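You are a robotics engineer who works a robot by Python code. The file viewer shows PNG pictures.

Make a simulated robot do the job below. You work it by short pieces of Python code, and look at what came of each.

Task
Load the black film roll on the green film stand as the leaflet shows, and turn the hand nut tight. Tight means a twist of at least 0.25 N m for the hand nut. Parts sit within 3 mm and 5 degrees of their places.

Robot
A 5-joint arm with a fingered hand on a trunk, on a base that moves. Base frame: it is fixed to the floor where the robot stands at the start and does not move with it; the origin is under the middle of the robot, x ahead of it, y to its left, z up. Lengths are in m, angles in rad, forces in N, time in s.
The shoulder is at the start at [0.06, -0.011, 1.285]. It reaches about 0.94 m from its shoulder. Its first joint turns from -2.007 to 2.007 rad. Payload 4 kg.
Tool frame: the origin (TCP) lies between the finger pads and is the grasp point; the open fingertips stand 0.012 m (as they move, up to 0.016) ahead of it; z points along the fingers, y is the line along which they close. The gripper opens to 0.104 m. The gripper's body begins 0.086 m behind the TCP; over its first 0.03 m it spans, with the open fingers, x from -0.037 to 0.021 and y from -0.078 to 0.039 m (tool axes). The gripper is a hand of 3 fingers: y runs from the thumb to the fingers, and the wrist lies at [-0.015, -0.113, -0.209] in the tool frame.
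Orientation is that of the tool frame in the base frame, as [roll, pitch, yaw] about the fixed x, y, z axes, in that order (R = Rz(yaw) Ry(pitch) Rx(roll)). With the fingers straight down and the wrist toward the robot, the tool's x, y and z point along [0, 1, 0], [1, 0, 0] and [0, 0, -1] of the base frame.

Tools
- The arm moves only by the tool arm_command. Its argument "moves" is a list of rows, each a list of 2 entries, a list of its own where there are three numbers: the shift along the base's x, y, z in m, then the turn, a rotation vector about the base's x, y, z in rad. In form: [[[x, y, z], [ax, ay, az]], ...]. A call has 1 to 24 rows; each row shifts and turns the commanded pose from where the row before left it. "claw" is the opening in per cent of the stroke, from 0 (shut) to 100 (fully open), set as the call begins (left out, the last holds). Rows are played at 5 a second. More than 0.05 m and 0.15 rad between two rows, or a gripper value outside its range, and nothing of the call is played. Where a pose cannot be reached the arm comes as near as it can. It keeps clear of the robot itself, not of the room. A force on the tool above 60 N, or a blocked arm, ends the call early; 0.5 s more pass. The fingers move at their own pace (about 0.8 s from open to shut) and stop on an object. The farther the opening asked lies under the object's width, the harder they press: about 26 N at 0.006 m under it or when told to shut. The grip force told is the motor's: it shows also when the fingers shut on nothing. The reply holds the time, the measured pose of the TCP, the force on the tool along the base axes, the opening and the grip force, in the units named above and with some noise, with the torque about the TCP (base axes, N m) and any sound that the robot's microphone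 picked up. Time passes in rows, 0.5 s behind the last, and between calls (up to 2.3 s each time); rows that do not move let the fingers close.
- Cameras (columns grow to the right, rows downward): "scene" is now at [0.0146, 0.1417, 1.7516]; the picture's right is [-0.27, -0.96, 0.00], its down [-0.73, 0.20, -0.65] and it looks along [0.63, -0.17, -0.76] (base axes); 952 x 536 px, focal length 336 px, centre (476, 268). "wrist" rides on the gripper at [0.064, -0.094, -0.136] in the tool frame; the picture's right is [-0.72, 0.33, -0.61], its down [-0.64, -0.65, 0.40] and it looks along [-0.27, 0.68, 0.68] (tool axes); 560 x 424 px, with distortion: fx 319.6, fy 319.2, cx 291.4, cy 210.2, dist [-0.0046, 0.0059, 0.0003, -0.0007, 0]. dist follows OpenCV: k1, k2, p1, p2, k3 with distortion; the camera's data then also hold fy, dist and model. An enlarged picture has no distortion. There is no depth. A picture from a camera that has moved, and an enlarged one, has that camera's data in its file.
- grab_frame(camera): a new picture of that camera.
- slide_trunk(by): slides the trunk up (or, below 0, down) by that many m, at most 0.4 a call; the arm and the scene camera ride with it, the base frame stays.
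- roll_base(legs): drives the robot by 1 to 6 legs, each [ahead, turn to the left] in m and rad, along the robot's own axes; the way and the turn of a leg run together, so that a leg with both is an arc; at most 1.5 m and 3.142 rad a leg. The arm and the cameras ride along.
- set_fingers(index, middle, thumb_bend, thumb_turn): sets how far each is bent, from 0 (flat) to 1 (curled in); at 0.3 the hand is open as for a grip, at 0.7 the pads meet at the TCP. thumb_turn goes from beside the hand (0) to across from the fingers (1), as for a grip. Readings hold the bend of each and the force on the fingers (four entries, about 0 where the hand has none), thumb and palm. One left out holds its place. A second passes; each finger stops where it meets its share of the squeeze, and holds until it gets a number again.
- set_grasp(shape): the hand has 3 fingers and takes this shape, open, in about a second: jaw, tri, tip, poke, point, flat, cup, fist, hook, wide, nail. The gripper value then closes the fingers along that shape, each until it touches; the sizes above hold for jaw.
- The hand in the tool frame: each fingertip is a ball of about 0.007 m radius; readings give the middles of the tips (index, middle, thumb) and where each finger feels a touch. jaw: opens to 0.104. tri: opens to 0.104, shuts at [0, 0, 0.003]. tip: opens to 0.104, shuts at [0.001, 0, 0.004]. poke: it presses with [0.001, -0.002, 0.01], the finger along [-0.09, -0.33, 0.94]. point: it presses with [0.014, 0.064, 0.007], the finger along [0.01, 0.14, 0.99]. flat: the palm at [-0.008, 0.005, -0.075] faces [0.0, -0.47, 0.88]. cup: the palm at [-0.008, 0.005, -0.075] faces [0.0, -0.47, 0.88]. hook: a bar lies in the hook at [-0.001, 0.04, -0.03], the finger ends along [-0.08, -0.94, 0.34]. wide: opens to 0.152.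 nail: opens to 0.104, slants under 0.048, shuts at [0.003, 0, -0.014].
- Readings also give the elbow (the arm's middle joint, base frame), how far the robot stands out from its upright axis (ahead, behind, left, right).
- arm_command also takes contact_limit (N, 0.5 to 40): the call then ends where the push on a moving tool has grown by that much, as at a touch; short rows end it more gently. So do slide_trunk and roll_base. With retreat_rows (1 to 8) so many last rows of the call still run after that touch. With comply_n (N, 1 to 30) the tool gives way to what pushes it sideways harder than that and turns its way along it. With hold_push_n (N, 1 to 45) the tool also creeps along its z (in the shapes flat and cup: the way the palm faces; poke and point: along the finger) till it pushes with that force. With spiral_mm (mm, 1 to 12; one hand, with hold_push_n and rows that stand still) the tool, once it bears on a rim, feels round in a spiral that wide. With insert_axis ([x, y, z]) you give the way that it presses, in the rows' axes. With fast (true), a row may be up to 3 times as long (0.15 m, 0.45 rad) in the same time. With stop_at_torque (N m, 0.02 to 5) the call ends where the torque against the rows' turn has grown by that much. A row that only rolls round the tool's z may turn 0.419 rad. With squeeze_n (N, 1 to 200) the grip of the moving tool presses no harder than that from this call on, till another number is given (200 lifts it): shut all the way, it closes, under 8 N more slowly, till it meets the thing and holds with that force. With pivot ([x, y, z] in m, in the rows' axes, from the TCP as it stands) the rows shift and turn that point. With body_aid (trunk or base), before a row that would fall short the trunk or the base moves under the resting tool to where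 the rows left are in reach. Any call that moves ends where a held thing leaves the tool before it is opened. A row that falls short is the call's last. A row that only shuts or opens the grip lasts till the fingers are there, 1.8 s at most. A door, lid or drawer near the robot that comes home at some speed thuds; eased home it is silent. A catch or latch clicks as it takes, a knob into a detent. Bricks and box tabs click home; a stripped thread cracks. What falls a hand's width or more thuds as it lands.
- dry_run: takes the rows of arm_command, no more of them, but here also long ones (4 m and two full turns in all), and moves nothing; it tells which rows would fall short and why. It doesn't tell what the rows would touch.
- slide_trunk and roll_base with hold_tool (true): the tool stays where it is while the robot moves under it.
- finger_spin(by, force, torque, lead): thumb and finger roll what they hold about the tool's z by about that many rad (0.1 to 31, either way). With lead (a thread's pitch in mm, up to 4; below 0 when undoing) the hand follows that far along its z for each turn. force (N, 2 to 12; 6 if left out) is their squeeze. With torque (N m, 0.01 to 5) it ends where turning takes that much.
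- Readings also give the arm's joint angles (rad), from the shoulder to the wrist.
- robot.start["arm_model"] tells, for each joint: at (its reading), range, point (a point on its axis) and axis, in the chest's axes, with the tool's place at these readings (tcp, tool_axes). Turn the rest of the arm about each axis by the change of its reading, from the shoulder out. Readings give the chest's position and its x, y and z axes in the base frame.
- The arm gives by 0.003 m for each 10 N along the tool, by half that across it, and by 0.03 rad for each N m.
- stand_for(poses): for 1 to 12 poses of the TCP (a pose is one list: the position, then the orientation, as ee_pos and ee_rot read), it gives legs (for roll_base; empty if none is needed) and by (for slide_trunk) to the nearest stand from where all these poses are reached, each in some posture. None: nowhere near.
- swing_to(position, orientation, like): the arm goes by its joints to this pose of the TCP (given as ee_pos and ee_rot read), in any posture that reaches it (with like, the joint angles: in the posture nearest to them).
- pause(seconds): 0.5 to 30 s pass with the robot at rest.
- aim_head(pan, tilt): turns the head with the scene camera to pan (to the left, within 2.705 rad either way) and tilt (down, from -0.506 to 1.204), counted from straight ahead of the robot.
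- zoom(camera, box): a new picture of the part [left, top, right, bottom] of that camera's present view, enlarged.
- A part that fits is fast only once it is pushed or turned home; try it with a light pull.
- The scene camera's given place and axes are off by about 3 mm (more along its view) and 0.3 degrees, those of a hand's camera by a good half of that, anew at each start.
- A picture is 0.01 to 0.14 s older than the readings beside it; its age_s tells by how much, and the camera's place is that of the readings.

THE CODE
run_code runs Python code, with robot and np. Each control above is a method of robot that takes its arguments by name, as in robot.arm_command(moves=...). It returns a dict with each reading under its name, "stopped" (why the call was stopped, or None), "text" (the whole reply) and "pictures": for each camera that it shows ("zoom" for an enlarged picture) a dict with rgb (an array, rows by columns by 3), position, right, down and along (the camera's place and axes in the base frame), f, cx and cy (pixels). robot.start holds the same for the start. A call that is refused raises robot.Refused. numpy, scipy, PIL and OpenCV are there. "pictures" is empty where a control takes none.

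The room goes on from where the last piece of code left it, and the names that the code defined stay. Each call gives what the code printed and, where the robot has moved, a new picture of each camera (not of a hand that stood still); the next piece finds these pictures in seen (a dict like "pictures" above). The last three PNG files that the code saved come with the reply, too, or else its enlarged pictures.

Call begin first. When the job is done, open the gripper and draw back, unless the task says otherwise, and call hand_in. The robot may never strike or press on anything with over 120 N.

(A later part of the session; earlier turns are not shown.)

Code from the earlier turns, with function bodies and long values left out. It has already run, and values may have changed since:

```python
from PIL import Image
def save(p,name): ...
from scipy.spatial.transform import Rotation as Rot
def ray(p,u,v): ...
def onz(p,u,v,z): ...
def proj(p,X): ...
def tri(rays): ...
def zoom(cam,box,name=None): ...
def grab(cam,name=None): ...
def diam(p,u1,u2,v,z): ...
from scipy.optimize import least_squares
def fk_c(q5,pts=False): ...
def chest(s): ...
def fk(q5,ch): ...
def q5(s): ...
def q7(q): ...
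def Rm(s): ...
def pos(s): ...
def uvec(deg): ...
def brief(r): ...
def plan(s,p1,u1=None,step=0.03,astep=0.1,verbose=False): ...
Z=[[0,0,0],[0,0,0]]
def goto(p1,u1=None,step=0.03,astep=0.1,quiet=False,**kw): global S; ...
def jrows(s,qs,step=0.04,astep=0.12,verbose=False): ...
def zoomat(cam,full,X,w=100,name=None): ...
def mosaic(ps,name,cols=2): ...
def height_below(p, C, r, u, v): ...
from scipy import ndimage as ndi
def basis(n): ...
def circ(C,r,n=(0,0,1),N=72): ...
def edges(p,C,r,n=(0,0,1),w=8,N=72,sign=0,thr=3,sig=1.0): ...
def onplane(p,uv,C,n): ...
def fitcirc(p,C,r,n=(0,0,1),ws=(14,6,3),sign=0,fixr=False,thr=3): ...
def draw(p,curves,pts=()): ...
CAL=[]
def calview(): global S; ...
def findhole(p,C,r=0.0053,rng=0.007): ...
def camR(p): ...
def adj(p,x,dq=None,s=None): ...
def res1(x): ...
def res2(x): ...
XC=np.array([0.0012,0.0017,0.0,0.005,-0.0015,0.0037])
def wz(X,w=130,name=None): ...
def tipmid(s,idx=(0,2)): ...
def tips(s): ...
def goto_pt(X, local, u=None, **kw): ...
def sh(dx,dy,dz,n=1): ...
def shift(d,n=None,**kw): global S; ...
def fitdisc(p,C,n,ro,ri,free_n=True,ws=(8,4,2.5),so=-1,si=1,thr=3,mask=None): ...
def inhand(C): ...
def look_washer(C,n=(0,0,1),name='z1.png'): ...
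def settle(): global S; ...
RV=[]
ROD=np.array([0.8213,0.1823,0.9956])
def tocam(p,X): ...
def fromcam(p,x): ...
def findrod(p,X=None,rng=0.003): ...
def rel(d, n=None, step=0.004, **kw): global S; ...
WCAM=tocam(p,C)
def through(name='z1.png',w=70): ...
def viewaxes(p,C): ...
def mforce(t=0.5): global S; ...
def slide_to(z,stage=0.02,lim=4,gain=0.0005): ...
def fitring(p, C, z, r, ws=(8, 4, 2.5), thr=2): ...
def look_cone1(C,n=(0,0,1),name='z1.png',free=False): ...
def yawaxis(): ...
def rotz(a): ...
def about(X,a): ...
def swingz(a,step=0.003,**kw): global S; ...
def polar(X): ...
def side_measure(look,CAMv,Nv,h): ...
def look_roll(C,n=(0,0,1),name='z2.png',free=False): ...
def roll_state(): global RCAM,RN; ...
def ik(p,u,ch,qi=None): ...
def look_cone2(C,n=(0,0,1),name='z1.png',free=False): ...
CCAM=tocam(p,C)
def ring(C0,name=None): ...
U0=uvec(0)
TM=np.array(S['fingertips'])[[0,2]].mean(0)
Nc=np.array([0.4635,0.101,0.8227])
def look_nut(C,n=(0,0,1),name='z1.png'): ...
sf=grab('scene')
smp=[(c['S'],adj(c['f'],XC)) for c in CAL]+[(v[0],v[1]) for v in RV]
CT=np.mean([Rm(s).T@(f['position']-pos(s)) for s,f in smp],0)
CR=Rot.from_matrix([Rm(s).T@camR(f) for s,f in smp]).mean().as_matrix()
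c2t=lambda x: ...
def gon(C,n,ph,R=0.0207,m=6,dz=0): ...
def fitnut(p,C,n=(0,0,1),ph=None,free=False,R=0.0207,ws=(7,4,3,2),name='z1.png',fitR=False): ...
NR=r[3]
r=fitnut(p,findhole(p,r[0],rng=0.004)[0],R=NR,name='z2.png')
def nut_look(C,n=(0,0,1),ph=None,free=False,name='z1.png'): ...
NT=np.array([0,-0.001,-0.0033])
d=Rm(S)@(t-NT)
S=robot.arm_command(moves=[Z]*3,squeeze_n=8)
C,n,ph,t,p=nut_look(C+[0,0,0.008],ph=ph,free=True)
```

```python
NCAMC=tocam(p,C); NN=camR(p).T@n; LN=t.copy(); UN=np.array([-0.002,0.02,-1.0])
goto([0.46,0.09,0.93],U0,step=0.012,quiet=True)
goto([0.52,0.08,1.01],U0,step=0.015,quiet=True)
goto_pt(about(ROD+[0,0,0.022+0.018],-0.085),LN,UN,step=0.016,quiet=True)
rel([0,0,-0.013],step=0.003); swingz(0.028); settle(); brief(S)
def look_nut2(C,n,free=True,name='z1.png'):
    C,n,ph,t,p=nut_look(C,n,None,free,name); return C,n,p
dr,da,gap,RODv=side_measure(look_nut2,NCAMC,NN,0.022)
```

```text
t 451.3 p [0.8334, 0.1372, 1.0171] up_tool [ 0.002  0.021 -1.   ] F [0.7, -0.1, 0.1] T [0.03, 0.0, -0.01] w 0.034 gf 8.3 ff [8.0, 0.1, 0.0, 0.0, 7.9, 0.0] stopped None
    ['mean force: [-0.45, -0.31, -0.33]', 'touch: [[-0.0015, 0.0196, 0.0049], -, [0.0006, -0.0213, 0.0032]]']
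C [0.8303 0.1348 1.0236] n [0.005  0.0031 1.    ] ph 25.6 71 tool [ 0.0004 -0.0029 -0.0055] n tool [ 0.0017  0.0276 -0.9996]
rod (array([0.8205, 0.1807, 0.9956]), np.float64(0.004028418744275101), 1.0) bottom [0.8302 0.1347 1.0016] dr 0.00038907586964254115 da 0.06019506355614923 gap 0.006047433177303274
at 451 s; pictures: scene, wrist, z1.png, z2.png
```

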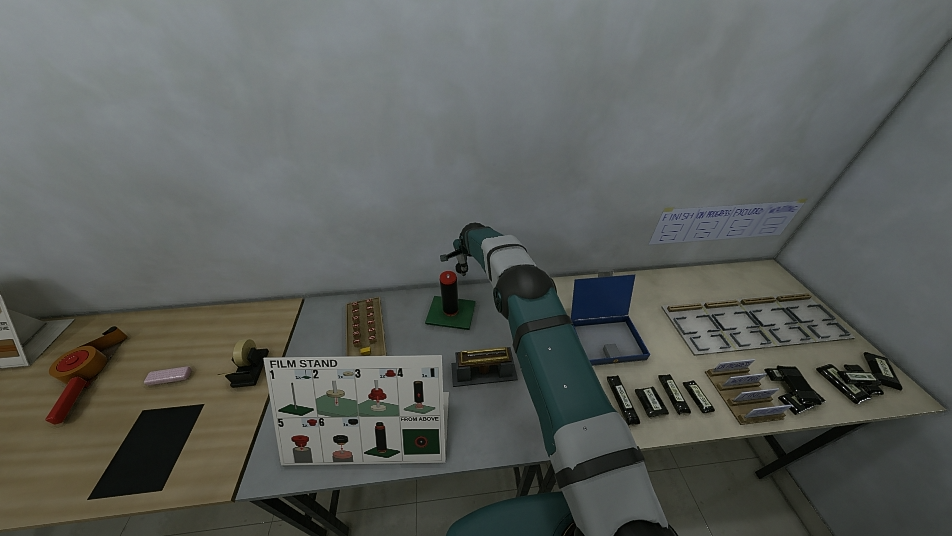

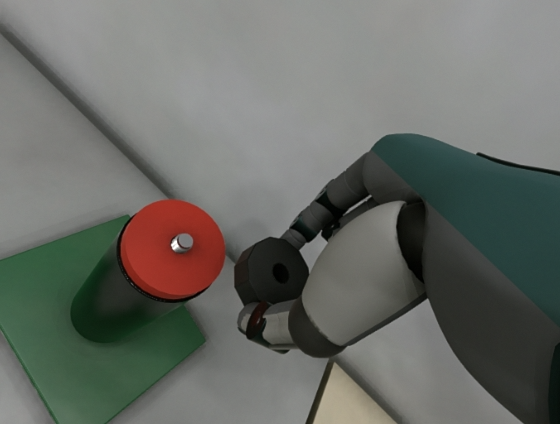

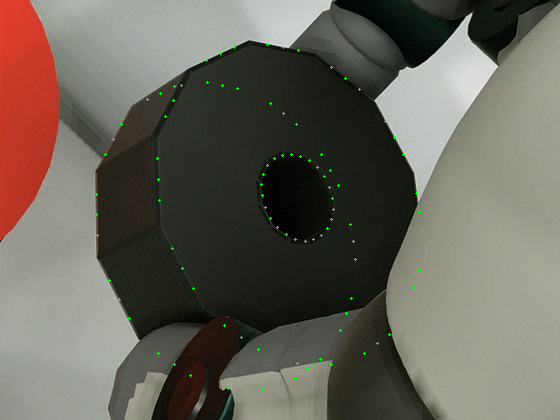

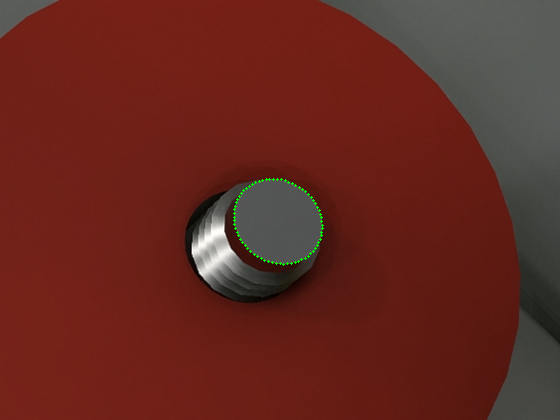

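```python
def flange(C0,name=None,fixz=False):
    p=wz(C0,170); img=p['rgb'].astype(float); red=np.clip(img[...,0]-img[...,1],0,255)
    pr=dict(p,rgb=np.dstack([red]*3)); C=np.array(C0,float); o=p['position']
    # far-side arc only: there the red edge is the top face's rim
    for w in (18,8,4,3):
        E=edges(pr,C,0.0274,w=w,N=180,sign=-1,thr=8); X=onplane(p,E,C,np.array([0,0,1.]))
        keep=((X-C)[:,:2]@(C-o)[:2])/np.linalg.norm((C-o)[:2])>-0.003; E=E[keep]
        def f(t):
            c=C+t*[1,1,0 if fixz else 1]; Y=onplane(p,E,c,np.array([0,0,1.])); return (np.linalg.norm(Y-c,axis=1)-0.0273)*1000
        s=least_squares(f,np.zeros(3),loss='cauchy',f_scale=0.1,x_scale=1e-3); C=C+s.x*[1,1,0 if fixz else 1]
    if name: Image.fromarray(draw(p,[circ(C,0.0274)],E)).save(name)
    return C,int((np.abs(s.fun)<0.2).sum())
FL0,k=flange(np.array([0.8205,0.1807,0.989]),'z2.png'); print(FL0,k)
p=wz(ROD,90); r=findrod(p); Rsz=p['position']+(r[0]-p['position'])*0.004/r[1]; print(r[:3],Rsz)
o=p['position']; Rfl=o+(r[0]-o)*(FL0[2]+0.0068-o[2])/(r[0][2]-o[2]); print(Rfl)
RODv=(Rsz+Rfl)/2; OFF=RODv-FL0; print('OFF',OFF)
f=adj(grab('wrist'),XC); C,n,p=look_nut2(fromcam(f,NCAMC),camR(f)@NN); NCAMC=tocam(p,C); NN=camR(p).T@n; B=C-0.022*n
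(r0,a0),(r1,a1)=polar(B),polar(RODv); print(r1-r0,a1-a0,B[2]-RODv[2])
er=(RODv-yawaxis())*[1,1,0]; er/=np.linalg.norm(er)
rel(er*(r1-r0)+[0,0,0.0028-(B[2]-RODv[2])],n=2)
swingz(a1-a0,contact_limit=3); settle(); brief(S)
FL1,k=flange(FL0,'z2.png',fixz=True); f=adj(grab('wrist'),XC); B=fromcam(f,NCAMC)-0.022*camR(f)@NN; print(FL1,k,'rod-bottom',FL1+OFF-B)
sf=grab('scene'); ps=zoomat('scene',sf,ROD+[0,0,-0.0],110,'z3.png')
```

```text
[0.8187 0.1811 0.9919] 96
(array([0.8205, 0.1807, 0.9956]), np.float64(0.0040278701899887455), 1.0) [0.8199 0.1807 0.9967]
[0.8187 0.1807 0.9987]
OFF [ 0.0006 -0.0005  0.0058]
C [0.8303 0.1348 1.0236] n [0.0043 0.0025 1.    ] ph 25.7 73 tool [ 0.0004 -0.0029 -0.0055] n tool [ 0.0011  0.0268 -0.9996]
-0.0008397047071464492 0.06056468635143902 0.003962341642853695
t 456.2 p [0.8223, 0.183, 1.0154] up_tool [ 0.    0.02 -1.  ] F [-0.3, -0.8, -0.1] T [-0.01, 0.01, 0.02] w 0.034 gf 8.0 ff [7.7, 0.1, 0.0, 0.0, 8.2, 0.0] stopped None
    ['mean force: [-0.43, -0.23, -0.34]', 'touch: [[-0.0012, 0.0189, 0.0037], -, [0.0004, -0.0214, 0.0031]]']
[0.8197 0.1815 0.9919] 19 rod-bottom [-0.0002 -0.     -0.0012]
at 456 s; pictures: scene, wrist, z1.png, z2.png, z3.png
```

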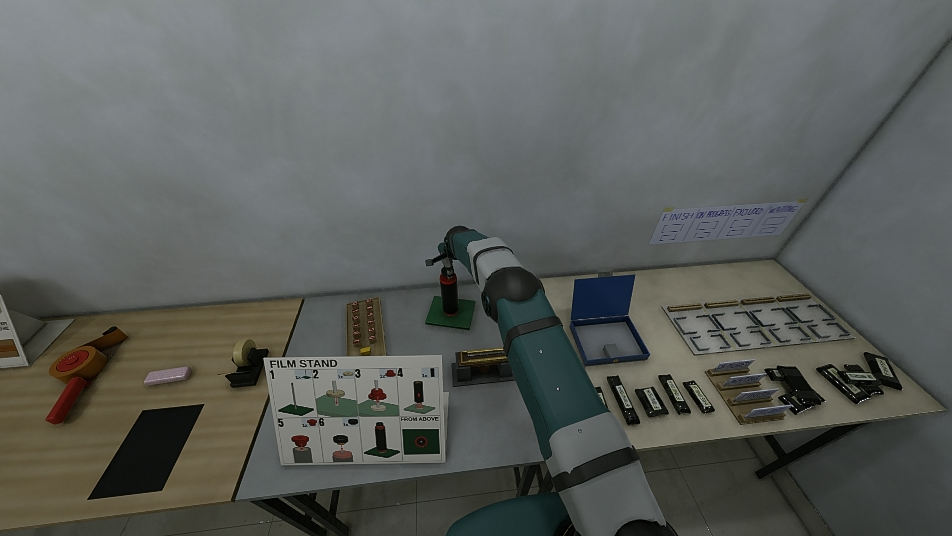

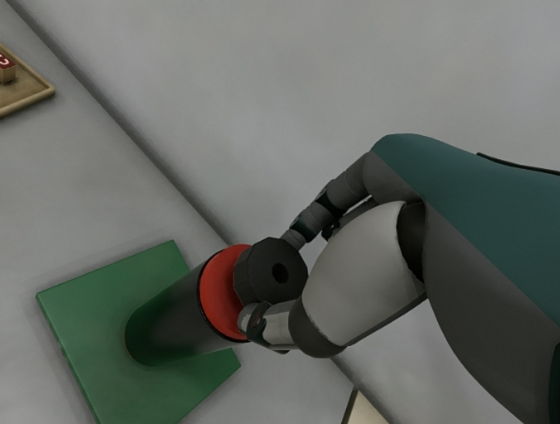

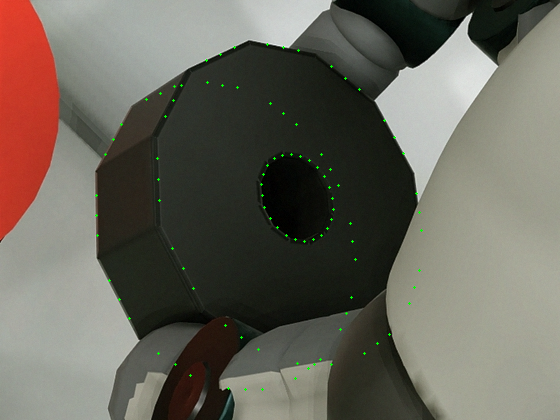

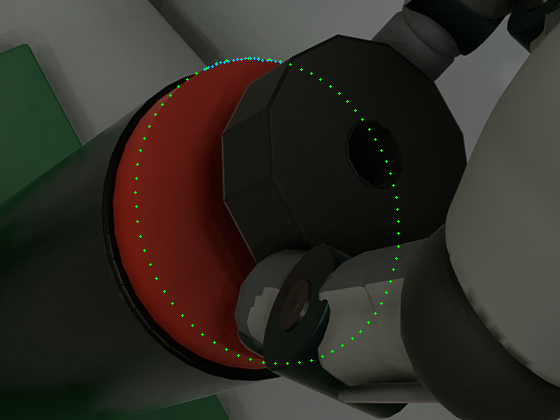

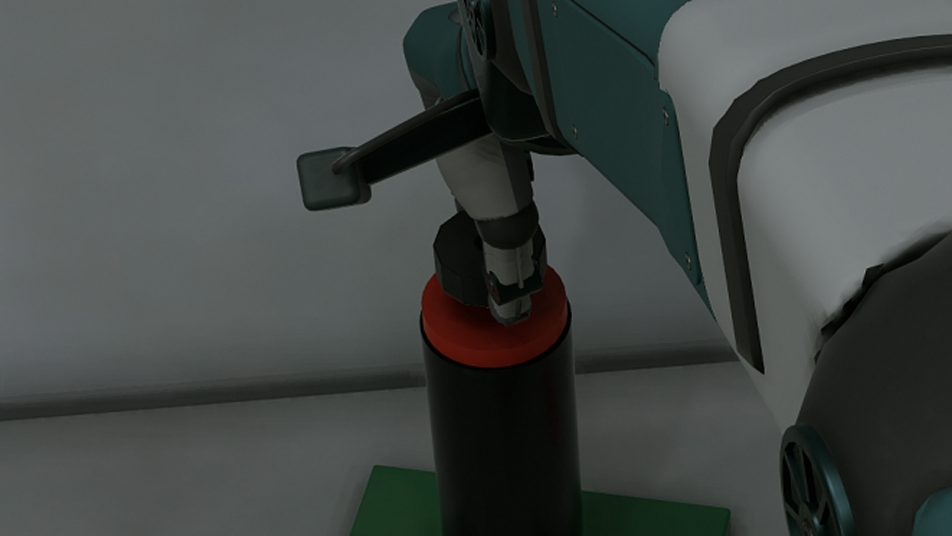

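```python
z0=pos(S)[2]
rel([0,-0.0002,-0.008],n=16,contact_limit=3); brief(S); print(z0-pos(S)[2]); print(mforce(),S['torque'])
sf=grab('scene'); ps1=zoomat('scene',sf,ROD+[0,0,-0.0],110,'z3.png')
f=adj(grab('wrist'),XC); C,n,p=look_nut2(fromcam(f,NCAMC),camR(f)@NN); print(C-0.022*n)
```

```text
t 458.8 p [0.8228, 0.1831, 1.0143] up_tool [ 0.    0.02 -1.  ] F [-0.6, -0.7, 0.9] T [-0.02, -0.04, 0.05] w 0.034 gf 7.7 ff [7.8, 0.0, 0.0, 0.0, 8.2, 0.1] stopped stopped in row 10: the force on the tool changed by as much as was asked; the commanded pose now lies on the row's line, as far along as the tool got
    ['touch: [[-0.0006, 0.019, 0.0039], -, [0.0008, -0.0227, 0.0029]]', "joints allow a turn about the tool's z of: [0.0, 0.0]", "stopped in row 10: the force on the tool changed by as much as was asked; the commanded pose now lies on the row's line, as far along as the tool got"]
0.001100000000000101
[-0.41 -0.1   0.99] [0.01, -0.01, 0.03]
C [0.8199 0.1823 1.0191] n [ 0.0188 -0.0042  0.9998] ph -0.1 70 tool [ 0.0004 -0.0027 -0.0051] n tool [-0.0081  0.0349 -0.9994]
[0.8195 0.1824 0.9971]
at 459 s; pictures: scene, wrist, z3.png, z1.png
```

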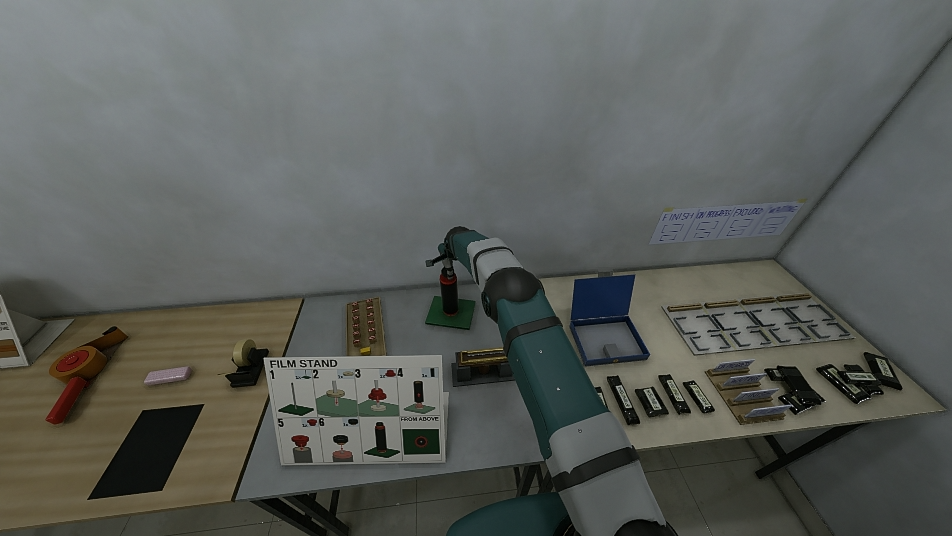

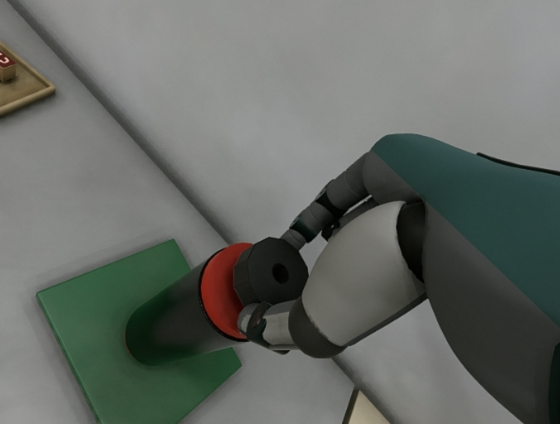

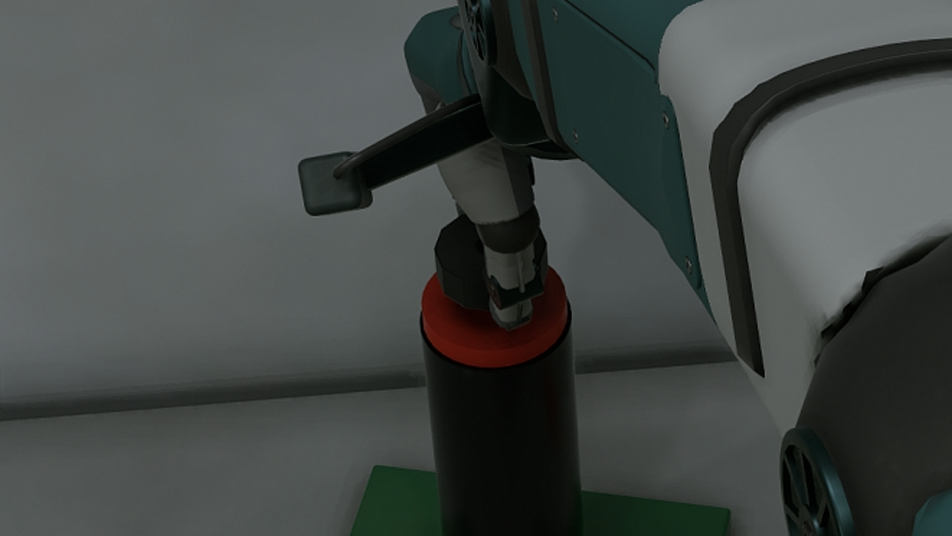

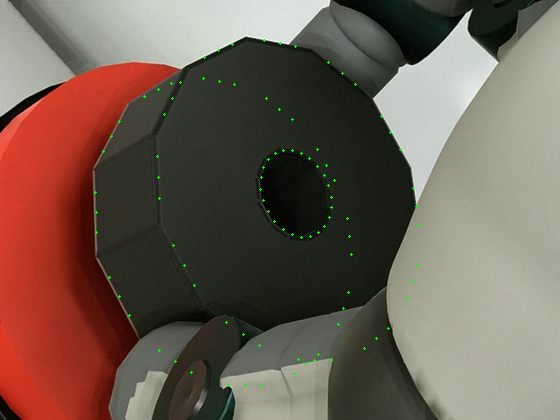

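```python
S=robot.arm_command(moves=sh(0,0,-0.0007,2)); print(mforce(1.0),pos(S))
for d in [(-1,0),(-1,0),(1,0),(1,0),(1,0),(1,0),(-1,0),(-1,0),(0,1),(0,1),(0,-1),(0,-1),(0,-1),(0,-1),(0,1),(0,1)]:
    rel([d[0]*0.0007,d[1]*0.0007,0],n=1); F=mforce(1.0); print(d,F,pos(S),S['finger forces'])
sf=grab('scene'); ps2=zoomat('scene',sf,ROD+[0,0,-0.0],110,'z3.png')
f=adj(grab('wrist'),XC); C,n,p=look_nut2(fromcam(f,NCAMC),camR(f)@NN); print(C-0.022*n)
```

```text
[-0.19  0.03  1.4 ] [0.8228 0.1831 1.0143]
(-1, 0) [-0.06 -0.16  0.92] [0.8228 0.1831 1.0143] [7.9, 0.1, 0.0, 0.0, 8.1, 0.1]
(-1, 0) [ 2.18 -0.28  0.86] [0.8224 0.183  1.0142] [9.1, 0.0, 0.1, 0.1, 7.2, 0.0]
(1, 0) [0.79 0.25 1.92] [0.8225 0.1829 1.0139] [9.1, 0.0, 0.0, 0.0, 7.9, 0.0]
(1, 0) [-1.15  0.25  2.61] [0.8231 0.1828 1.0138] [8.1, 0.1, 0.0, 0.0, 9.0, 0.0]
(1, 0) [-1.02  0.15  2.52] [0.8231 0.1828 1.0138] [8.0, 0.0, 0.0, 0.0, 9.0, 0.0]
(1, 0) [-2.28 -1.    1.02] [0.8224 0.1832 1.0126] [7.0, 0.0, 0.1, 0.0, 9.5, 0.0]
(-1, 0) [-1.74 -1.93  0.59] [0.8225 0.1831 1.0126] [7.1, 0.0, 0.0, 0.1, 9.4, 0.0]
(-1, 0) [ 0.84 -1.99  1.39] [0.8221 0.1832 1.0124] [8.6, 0.0, 0.1, 0.0, 8.2, 0.0]
(0, 1) [ 0.13 -2.94  1.  ] [0.8221 0.1834 1.0126] [8.2, 0.0, 0.0, 0.0, 8.6, 0.0]
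(0, 1) [-0.12 -2.97  1.82] [0.8221 0.1835 1.0124] [8.1, 0.0, 0.1, 0.0, 8.9, 0.1]
(0, -1) [ 0.   -2.79  2.47] [0.8221 0.1835 1.0124] [8.2, 0.0, 0.0, 0.0, 8.9, 0.0]
(0, -1) [ 0.64 -1.22  1.08] [0.8222 0.1831 1.0126] [8.4, 0.0, 0.1, 0.1, 8.4, 0.0]
(0, -1) [1.03 0.27 1.97] [0.8221 0.1826 1.0123] [9.1, 0.0, 0.0, 0.1, 8.1, 0.0]
(0, -1) [0.85 0.95 2.6 ] [0.8221 0.1826 1.0123] [9.0, 0.0, 0.0, 0.1, 8.1, 0.0]
(0, 1) [0.88 0.93 2.33] [0.8221 0.1826 1.0123] [9.1, 0.1, 0.1, 0.0, 8.1, 0.0]
(0, 1) [ 1.61 -0.28  2.11] [0.8223 0.1816 1.0126] [8.9, 0.0, 0.0, 0.0, 7.8, 0.1]
C [0.82   0.1824 1.0189] n [ 0.0162 -0.0023  0.9999] ph -0.2 69 tool [ 0.0007 -0.0026 -0.0055] n tool [-0.0061  0.0326 -0.9995]
[0.8196 0.1824 0.9969]
at 483 s; pictures: scene, wrist, z3.png, z1.png
```

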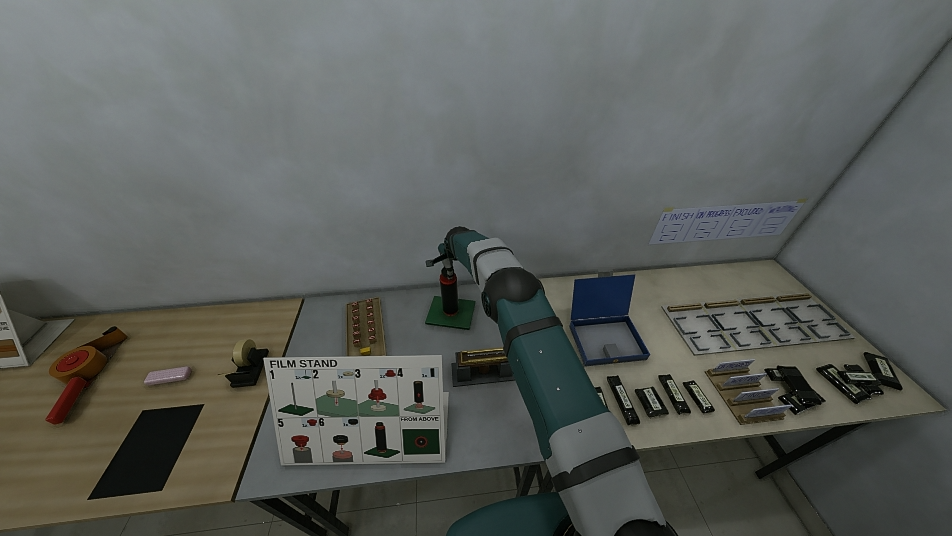

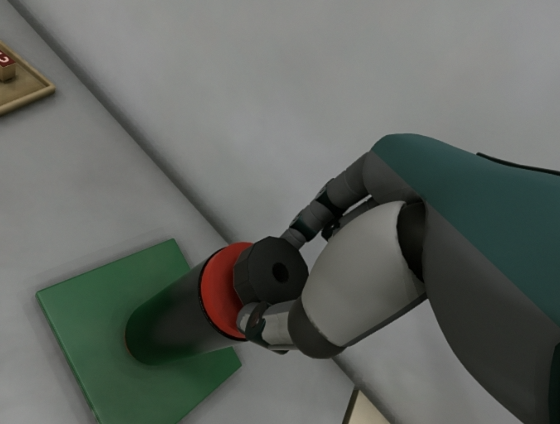

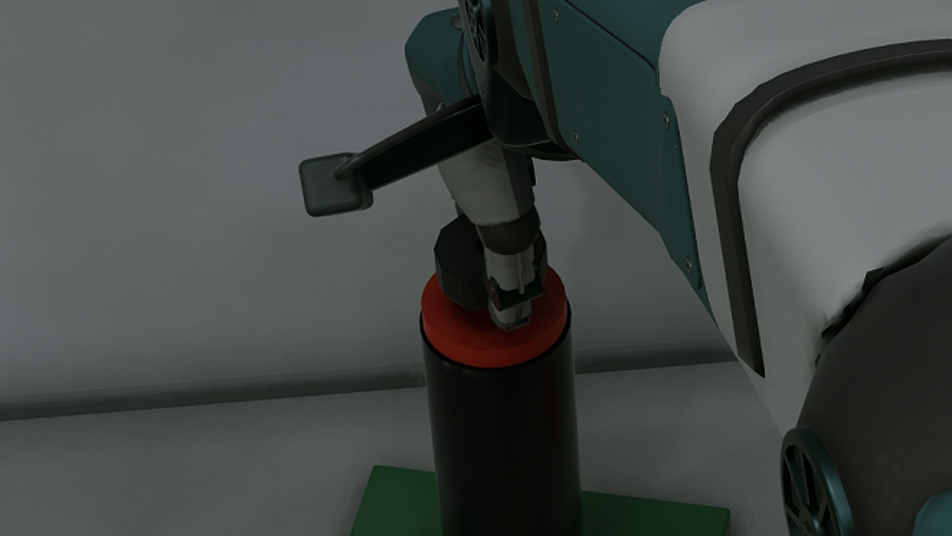

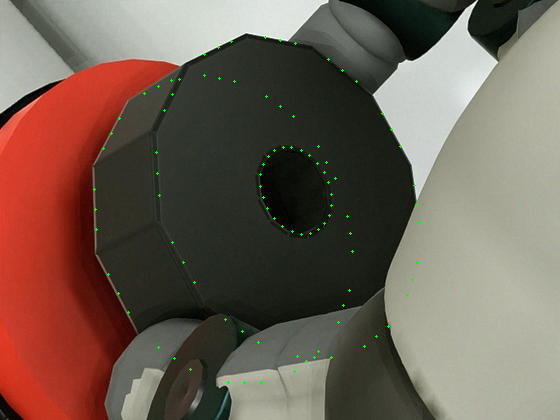

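```python
rel([0.0005,0,0],n=1); print(mforce(1.0))
S=robot.finger_spin(by=3.0,force=6,torque=0.1,lead=1.5); print(S['text'])
sf=grab('scene'); ps3=zoomat('scene',sf,ROD+[0,0,-0.0],110,'z3.png')
f=adj(grab('wrist'),XC); C,n,p=look_nut2(C,[0,0,1]); print(C-0.022*n)
```

```text
[ 0.94 -0.65  1.08]
clock: 496.8
ee_pos: [0.8217, 0.1823, 1.012]
ee_rot: [3.122, 0.0, 1.797]
force: [-0.3, 0.4, -0.5]
torque: [-0.01, 0.0, 0.02]
grip_width: 0.0415
gripper_force: 0.2
shape: tip
bend: [0.55, 0.96, 0.56, 1.0]
finger forces: [0.1, 0.0, 0.0, 0.1, 0.1, 0.0]
fingertips: [[0.0091, 0.0259, 0.0033], [-0.0094, -0.0038, -0.0528], [-0.0091, -0.0289, 0.0026]]
joint angles: [-0.218, 1.265, 0.0, 0.789, 0.0, 0.424, 0.0]
elbow: [0.3905, 0.0655, 1.352]
trunk travel left (down, up): [-0.798, 0.192]
robot x, y, heading: [0.0037, -0.0119, 0.009]
stands out: [0.871, 0.286, 0.326, 0.326]
chest position: [0.0033, -0.0089, 1.2858]
chest axes: [[1.0, 0.0093, -0.0001], [-0.0093, 1.0, -0.0001], [0.0001, 0.0001, 1.0]]
head pan, tilt: [-0.099, 0.752]
fingers rolled: 2.95
strokes: 6
C [0.8203 0.1818 1.0167] n [ 0.0142 -0.0116  0.9998] ph -2.5 73 tool [ 0.     -0.0029 -0.0052] n tool [-0.0135  0.0289 -0.9995]
[0.82   0.182  0.9947]
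at 497 s; pictures: scene, wrist, z3.png, z1.png
```

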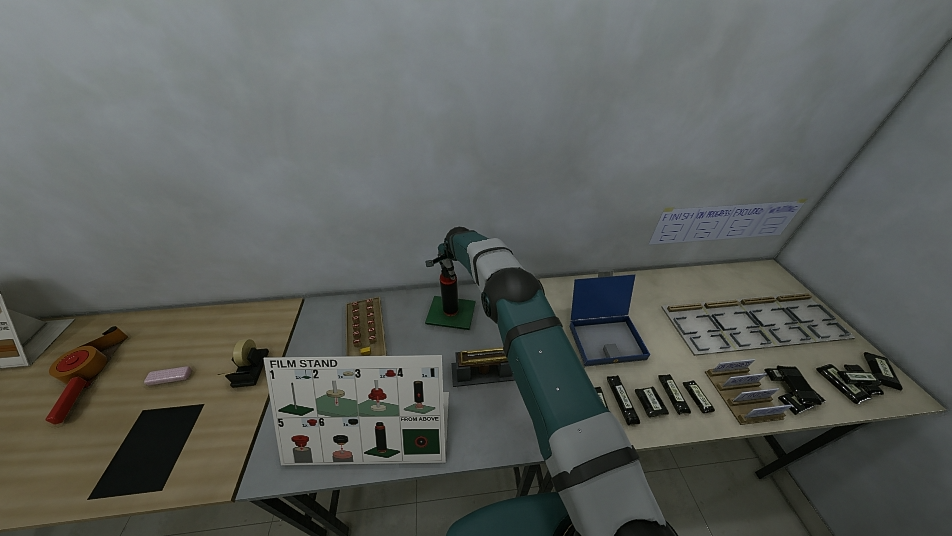

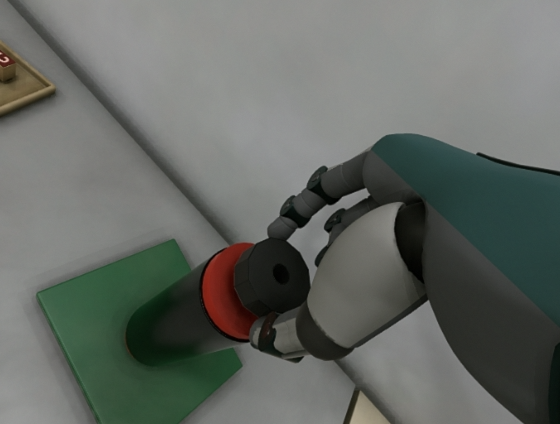

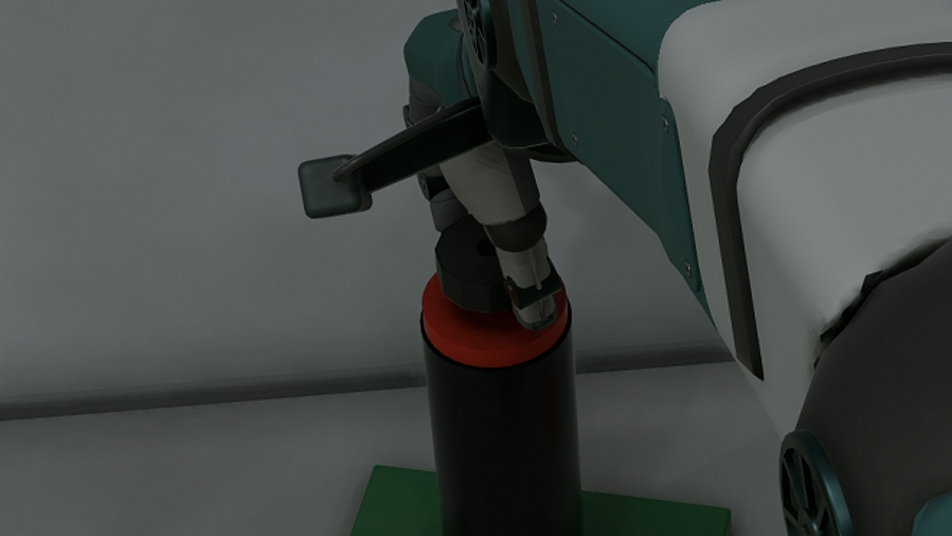

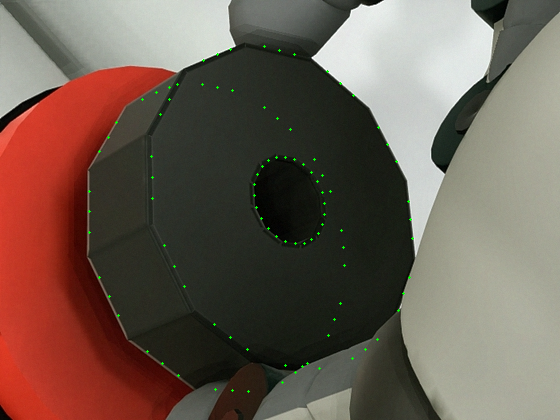

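```python
def spinrep(S):
    print([l for l in S['text'].split('\n') if l.split(':')[0] in ('clock','ee_pos','force','torque','grip_width','fingertips') or l.split(':')[0] not in ('ee_rot','gripper_force','shape','bend','finger forces','joint angles','elbow','trunk travel left (down, up)','robot x, y, heading','stands out','chest position','chest axes','head pan, tilt')])
S=robot.finger_spin(by=10.0,force=6,torque=0.1,lead=1.5); spinrep(S)
sf=grab('scene'); ps4=zoomat('scene',sf,ROD+[0,0,-0.0],110,'z3.png')
C,n,p=look_nut2(C-[0,0,0.002],[0,0,1]); print(C-0.022*n)
```

```text
['clock: 533.2', 'ee_pos: [0.8221, 0.1832, 1.0098]', 'force: [-0.2, 0.1, 0.7]', 'mean force: [-0.34, -0.44, 0.0]', 'torque: [0.0, 0.01, 0.01]', 'grip_width: 0.0397', 'fingertips: [[0.0097, 0.0269, 0.0041], [-0.0089, -0.0042, -0.0511], [-0.01, -0.0291, 0.003]]', 'fingers rolled: 9.983', 'strokes: 17']
C [0.8187 0.1821 1.0139] n [ 0.0095 -0.0068  0.9999] ph 8.0 81 tool [-0.0004 -0.0026 -0.004 ] n tool [-0.0096  0.0257 -0.9997]
[0.8185 0.1823 0.9919]
at 533 s; pictures: scene, wrist, z3.png, z1.png
```

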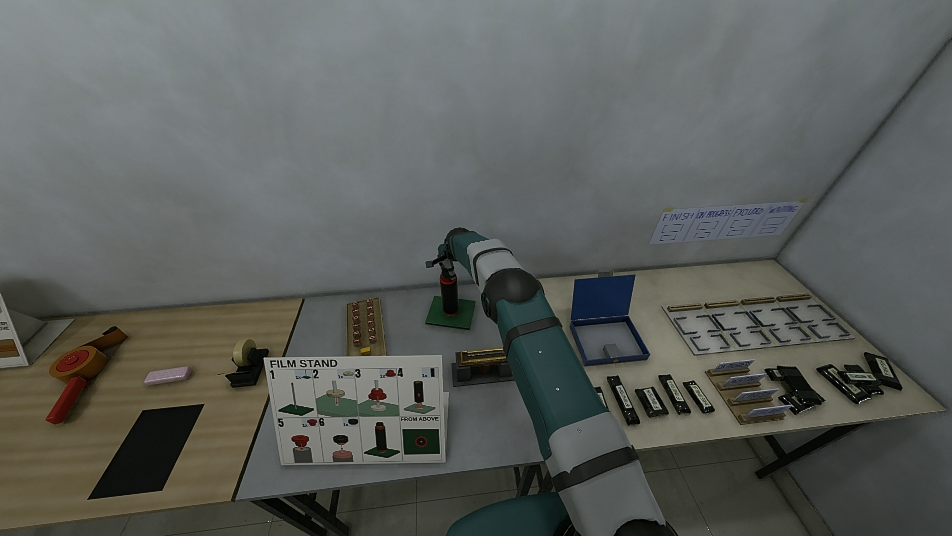

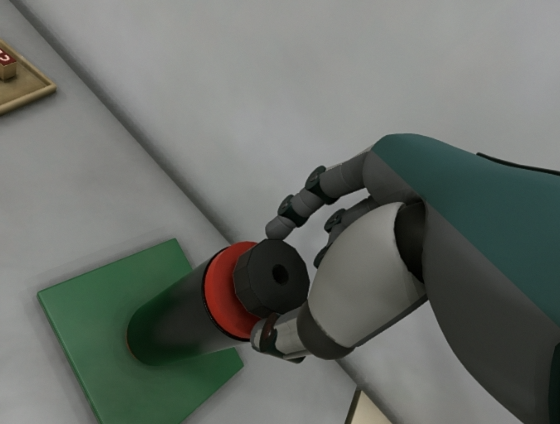

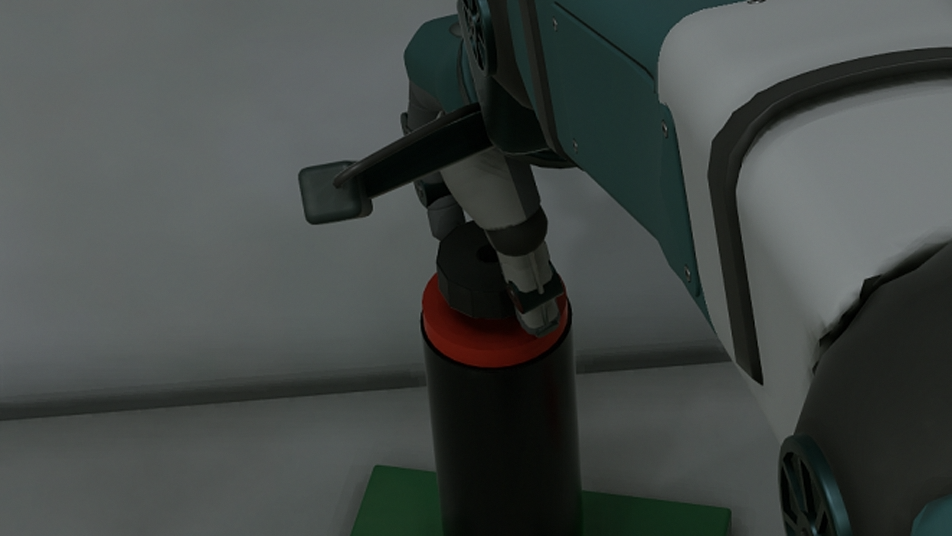

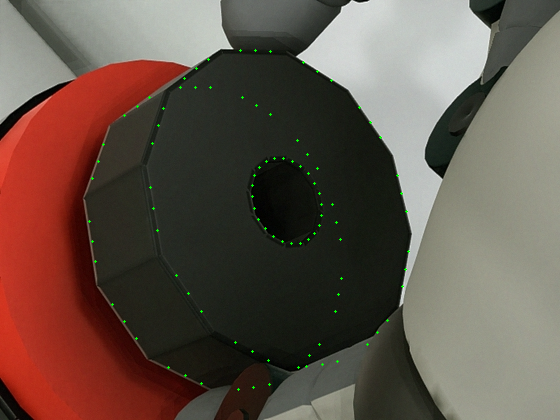

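```python
S=robot.finger_spin(by=10.0,force=6,torque=0.1,lead=1.5); spinrep(S)
sf=grab('scene'); ps5=zoomat('scene',sf,ROD+[0,0,-0.0],110,'z3.png')
C,n,p=look_nut2(C-[0,0,0.002],[0,0,1]); print(C-0.022*n)
```

```text
['clock: 556.0', 'ee_pos: [0.8213, 0.1838, 1.0089]', 'force: [-0.2, -0.4, -0.1]', 'mean force: [-0.84, -0.48, 0.1]', 'torque: [0.01, -0.01, 0.02]', 'grip_width: 0.0454', 'fingertips: [[-0.0003, 0.0289, 0.0047], [-0.0089, -0.0041, -0.0494], [-0.0007, -0.0322, 0.003]]', 'fingers rolled: 5.655', 'strokes: 10', 'stopped: the twist at the wrist rose to the torque asked for']
C [0.8195 0.182  1.0131] n [ 0.0143 -0.0036  0.9999] ph 12.8 71 tool [-0.     -0.0029 -0.0038] n tool [-0.0066  0.0329 -0.9995]
[0.8191 0.1821 0.9911]
at 556 s; pictures: scene, wrist, z3.png, z1.png
```

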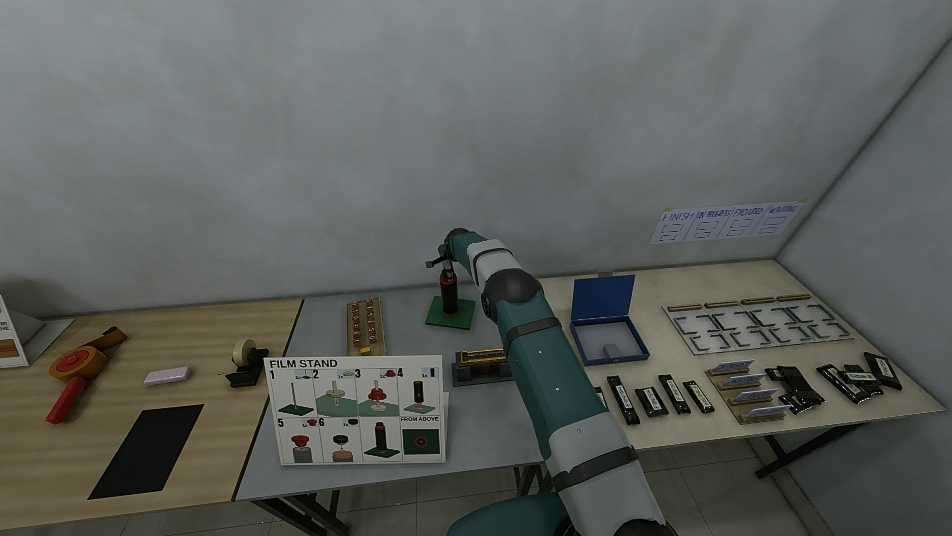

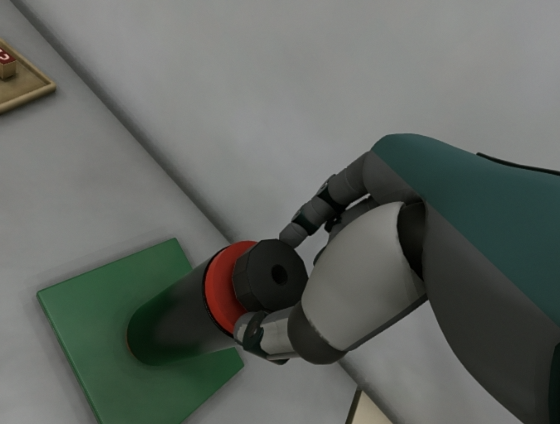

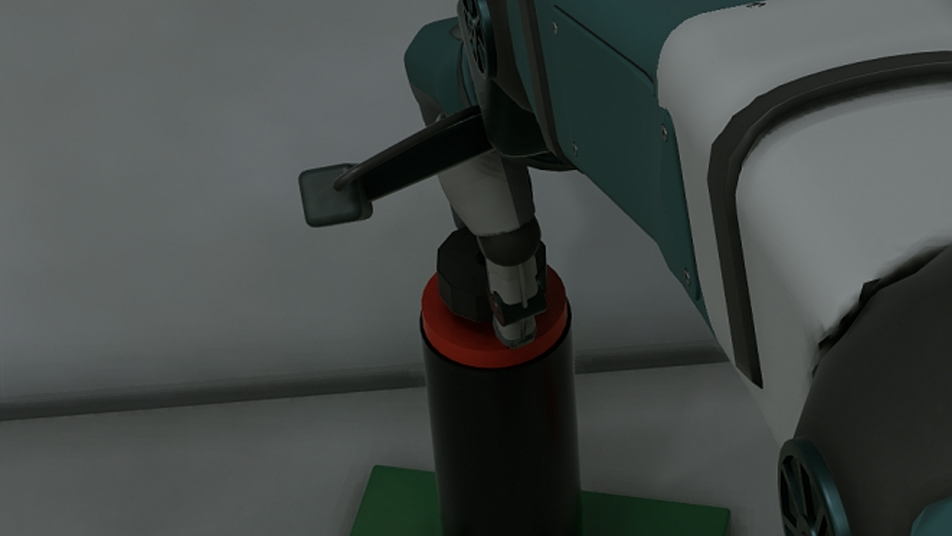

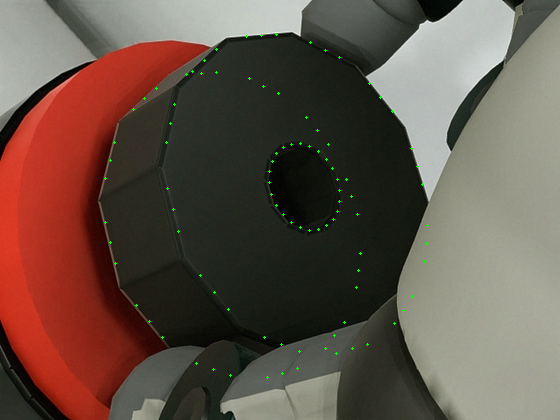

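```python
S=robot.finger_spin(by=1.5,force=12,torque=0.33,lead=1.5); spinrep(S)
sf=grab('scene'); ps6=zoomat('scene',sf,ROD+[0,0,-0.0],110,'z3.png')
C,n,p=look_nut2(C,[0,0,1]); print(C-0.022*n)
```

```text
['clock: 569.1', 'ee_pos: [0.8214, 0.1835, 1.0088]', 'force: [-0.1, -0.3, 1.1]', 'mean force: [-0.2, -0.15, 0.37]', 'torque: [-0.01, 0.01, 0.0]', 'grip_width: 0.0346', 'fingertips: [[-0.0004, 0.0241, 0.0042], [-0.0079, -0.002, -0.058], [0.0002, -0.0266, 0.0031]]', 'touch: [[-0.0011, 0.0194, 0.0046], -, [0.0008, -0.0221, 0.0035]]', 'fingers rolled: 0.855', 'strokes: 2', 'stopped: the wrist has no room to roll']
C [0.8199 0.1819 1.0132] n [ 0.015  -0.0092  0.9998] ph 9.1 69 tool [ 0.     -0.0025 -0.004 ] n tool [-0.0131  0.0325 -0.9994]
[0.8196 0.1821 0.9912]
at 569 s; pictures: scene, wrist, z3.png, z1.png
```

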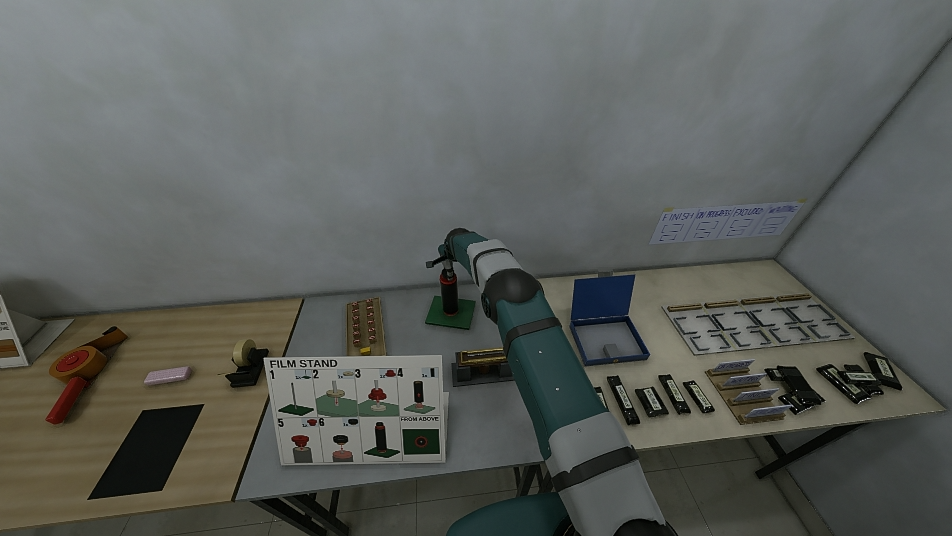

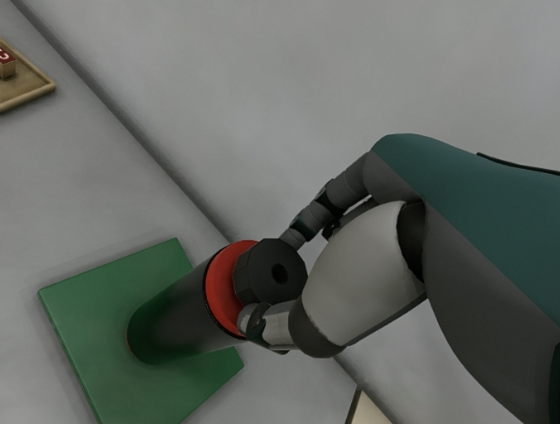

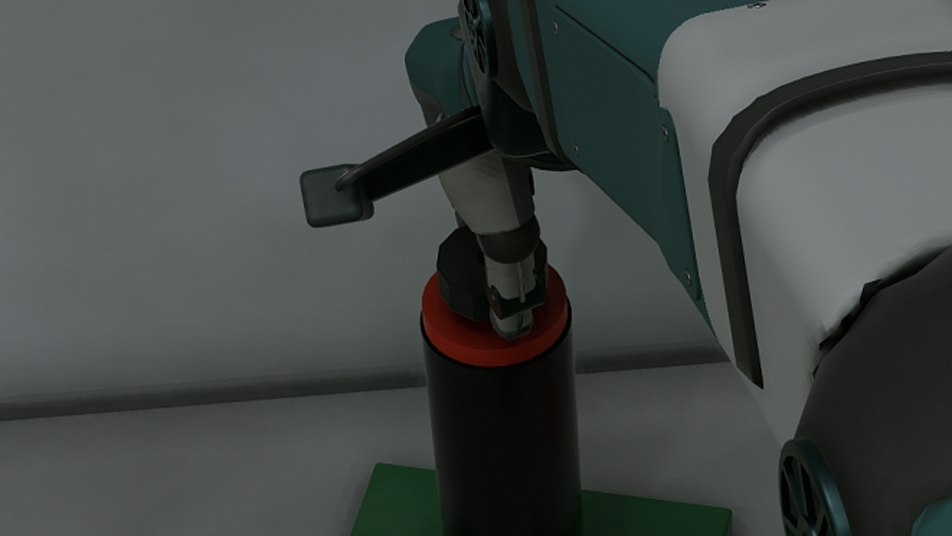

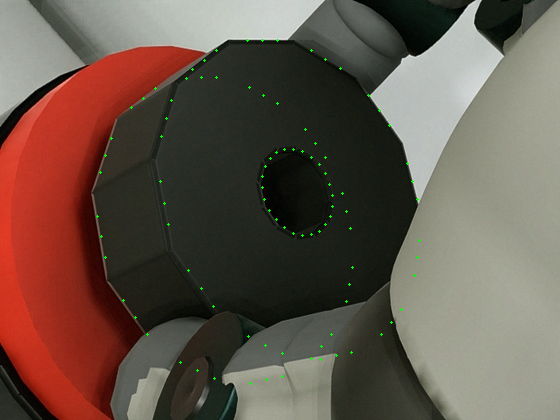

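```python
def plate_pose(name=None):
    sf=grab('scene'); p=zoomat('scene',sf,np.array([0.82,0.183,0.83]),150)
    img=p['rgb'].astype(float); g=ndi.gaussian_filter(img[...,1]-0.5*(img[...,0]+img[...,2]),1.0)
    # rectify to the plate's top plane, 0.5 mm a pixel
    xs=np.arange(0.70,0.94,0.0005); ys=np.arange(0.06,0.31,0.0005); XX,YY=np.meshgrid(xs,ys,indexing='ij')
    uv=proj(p,np.c_[XX.ravel(),YY.ravel(),np.full(XX.size,0.81)]); T=ndi.map_coordinates(g,[uv[:,1],uv[:,0]],order=1).reshape(XX.shape)
    thr=0.5*(np.percentile(T,85)+np.percentile(T,30)); pts=[]
    for i in np.where((xs>0.785)&(xs<0.885))[0]:
        j=np.where(T[i]>thr)[0]
        if len(j)>20 and j[-1]<len(ys)-1: j=j[-1]; pts.append((xs[i],ys[j]+0.0005*(T[i,j]-thr)/(T[i,j]-T[i,j+1])))
    pts=np.array(pts); s=least_squares(lambda t:(pts[:,1]-t[0]*(pts[:,0]-0.835)-t[1])*1000,[-0.25,0.25],loss='cauchy',f_scale=0.3)
    if name: save(p,name)
    return round(float(np.degrees(np.arctan(s.x[0]))),2),round(float(s.x[1]),4)
def wrench(k=6):
    global S
    T=[];F=[]
    for i in range(k):
        S=robot.pause(seconds=0.5); T.append(S['torque']); F.append(S['mean force'])
    return np.mean(F,0),np.mean(T,0)
print(plate_pose('z2.png'),plate_pose())
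print(wrench(10),S['finger forces'],S['gripper_force'],S['fingertips'])
PIV=np.array([0,-0.0025,0.0037])
def tilt_rows(dth,n=2,extra=(0,0,0)):
    ch=chest(S); q=q5(S); p0,Ra,_=fk(q,ch); X=p0+Ra@PIV; u0=Ra[2]; rows=[]; pp,Rp=p0,Ra
    for i in range(1,n+1):
        u=Rot.from_rotvec([0,-np.radians(dth)*i/n,0]).apply(u0); p=pp.copy()
        for _ in range(3):
            q,R,e=ik(p,u,ch,q); p=X-R@PIV
        rows.append([(p-pp+np.array(extra)/n).tolist(),Rot.from_matrix(R@Rp.T).as_rotvec().tolist()]); pp,Rp=p,R
    return rows,Rp
rows,R=tilt_rows(20,10); print(R[2],np.degrees(np.arctan2(R[1,1],R[0,1])),np.degrees(np.arctan2(Rm(S)[1,1],Rm(S)[0,1])),rows[0])
print(robot.dry_run(moves=rows)['text'])
```

```text
(-15.21, 0.2534) (-15.2, 0.2534)
(array([-0.091, -0.082,  0.393]), array([ 0.005, -0.013,  0.034])) [8.3, 0.1, 0.1, 0.0, 8.2, 0.0] 8.4 [[-0.0004, 0.0241, 0.0042], [-0.0079, -0.002, -0.058], [0.0002, -0.0266, 0.0031]]
[ 0.3408  0.0168 -0.94  ] -12.200697018088508 13.075107344035095 [[4.730093435600935e-05, -0.00024181695204961162, -2.093541810133104e-06], [0.034175774176461025, 0.007096484309076419, -0.047526573791521344]]
every row is in reach
fingertips at the last pose, as now bent (base frame): [[0.846, 0.177, 1.005], [0.814, 0.154, 1.06], [0.796, 0.187, 1.005]]
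at 574 s; pictures: scene, wrist, z2.png
```

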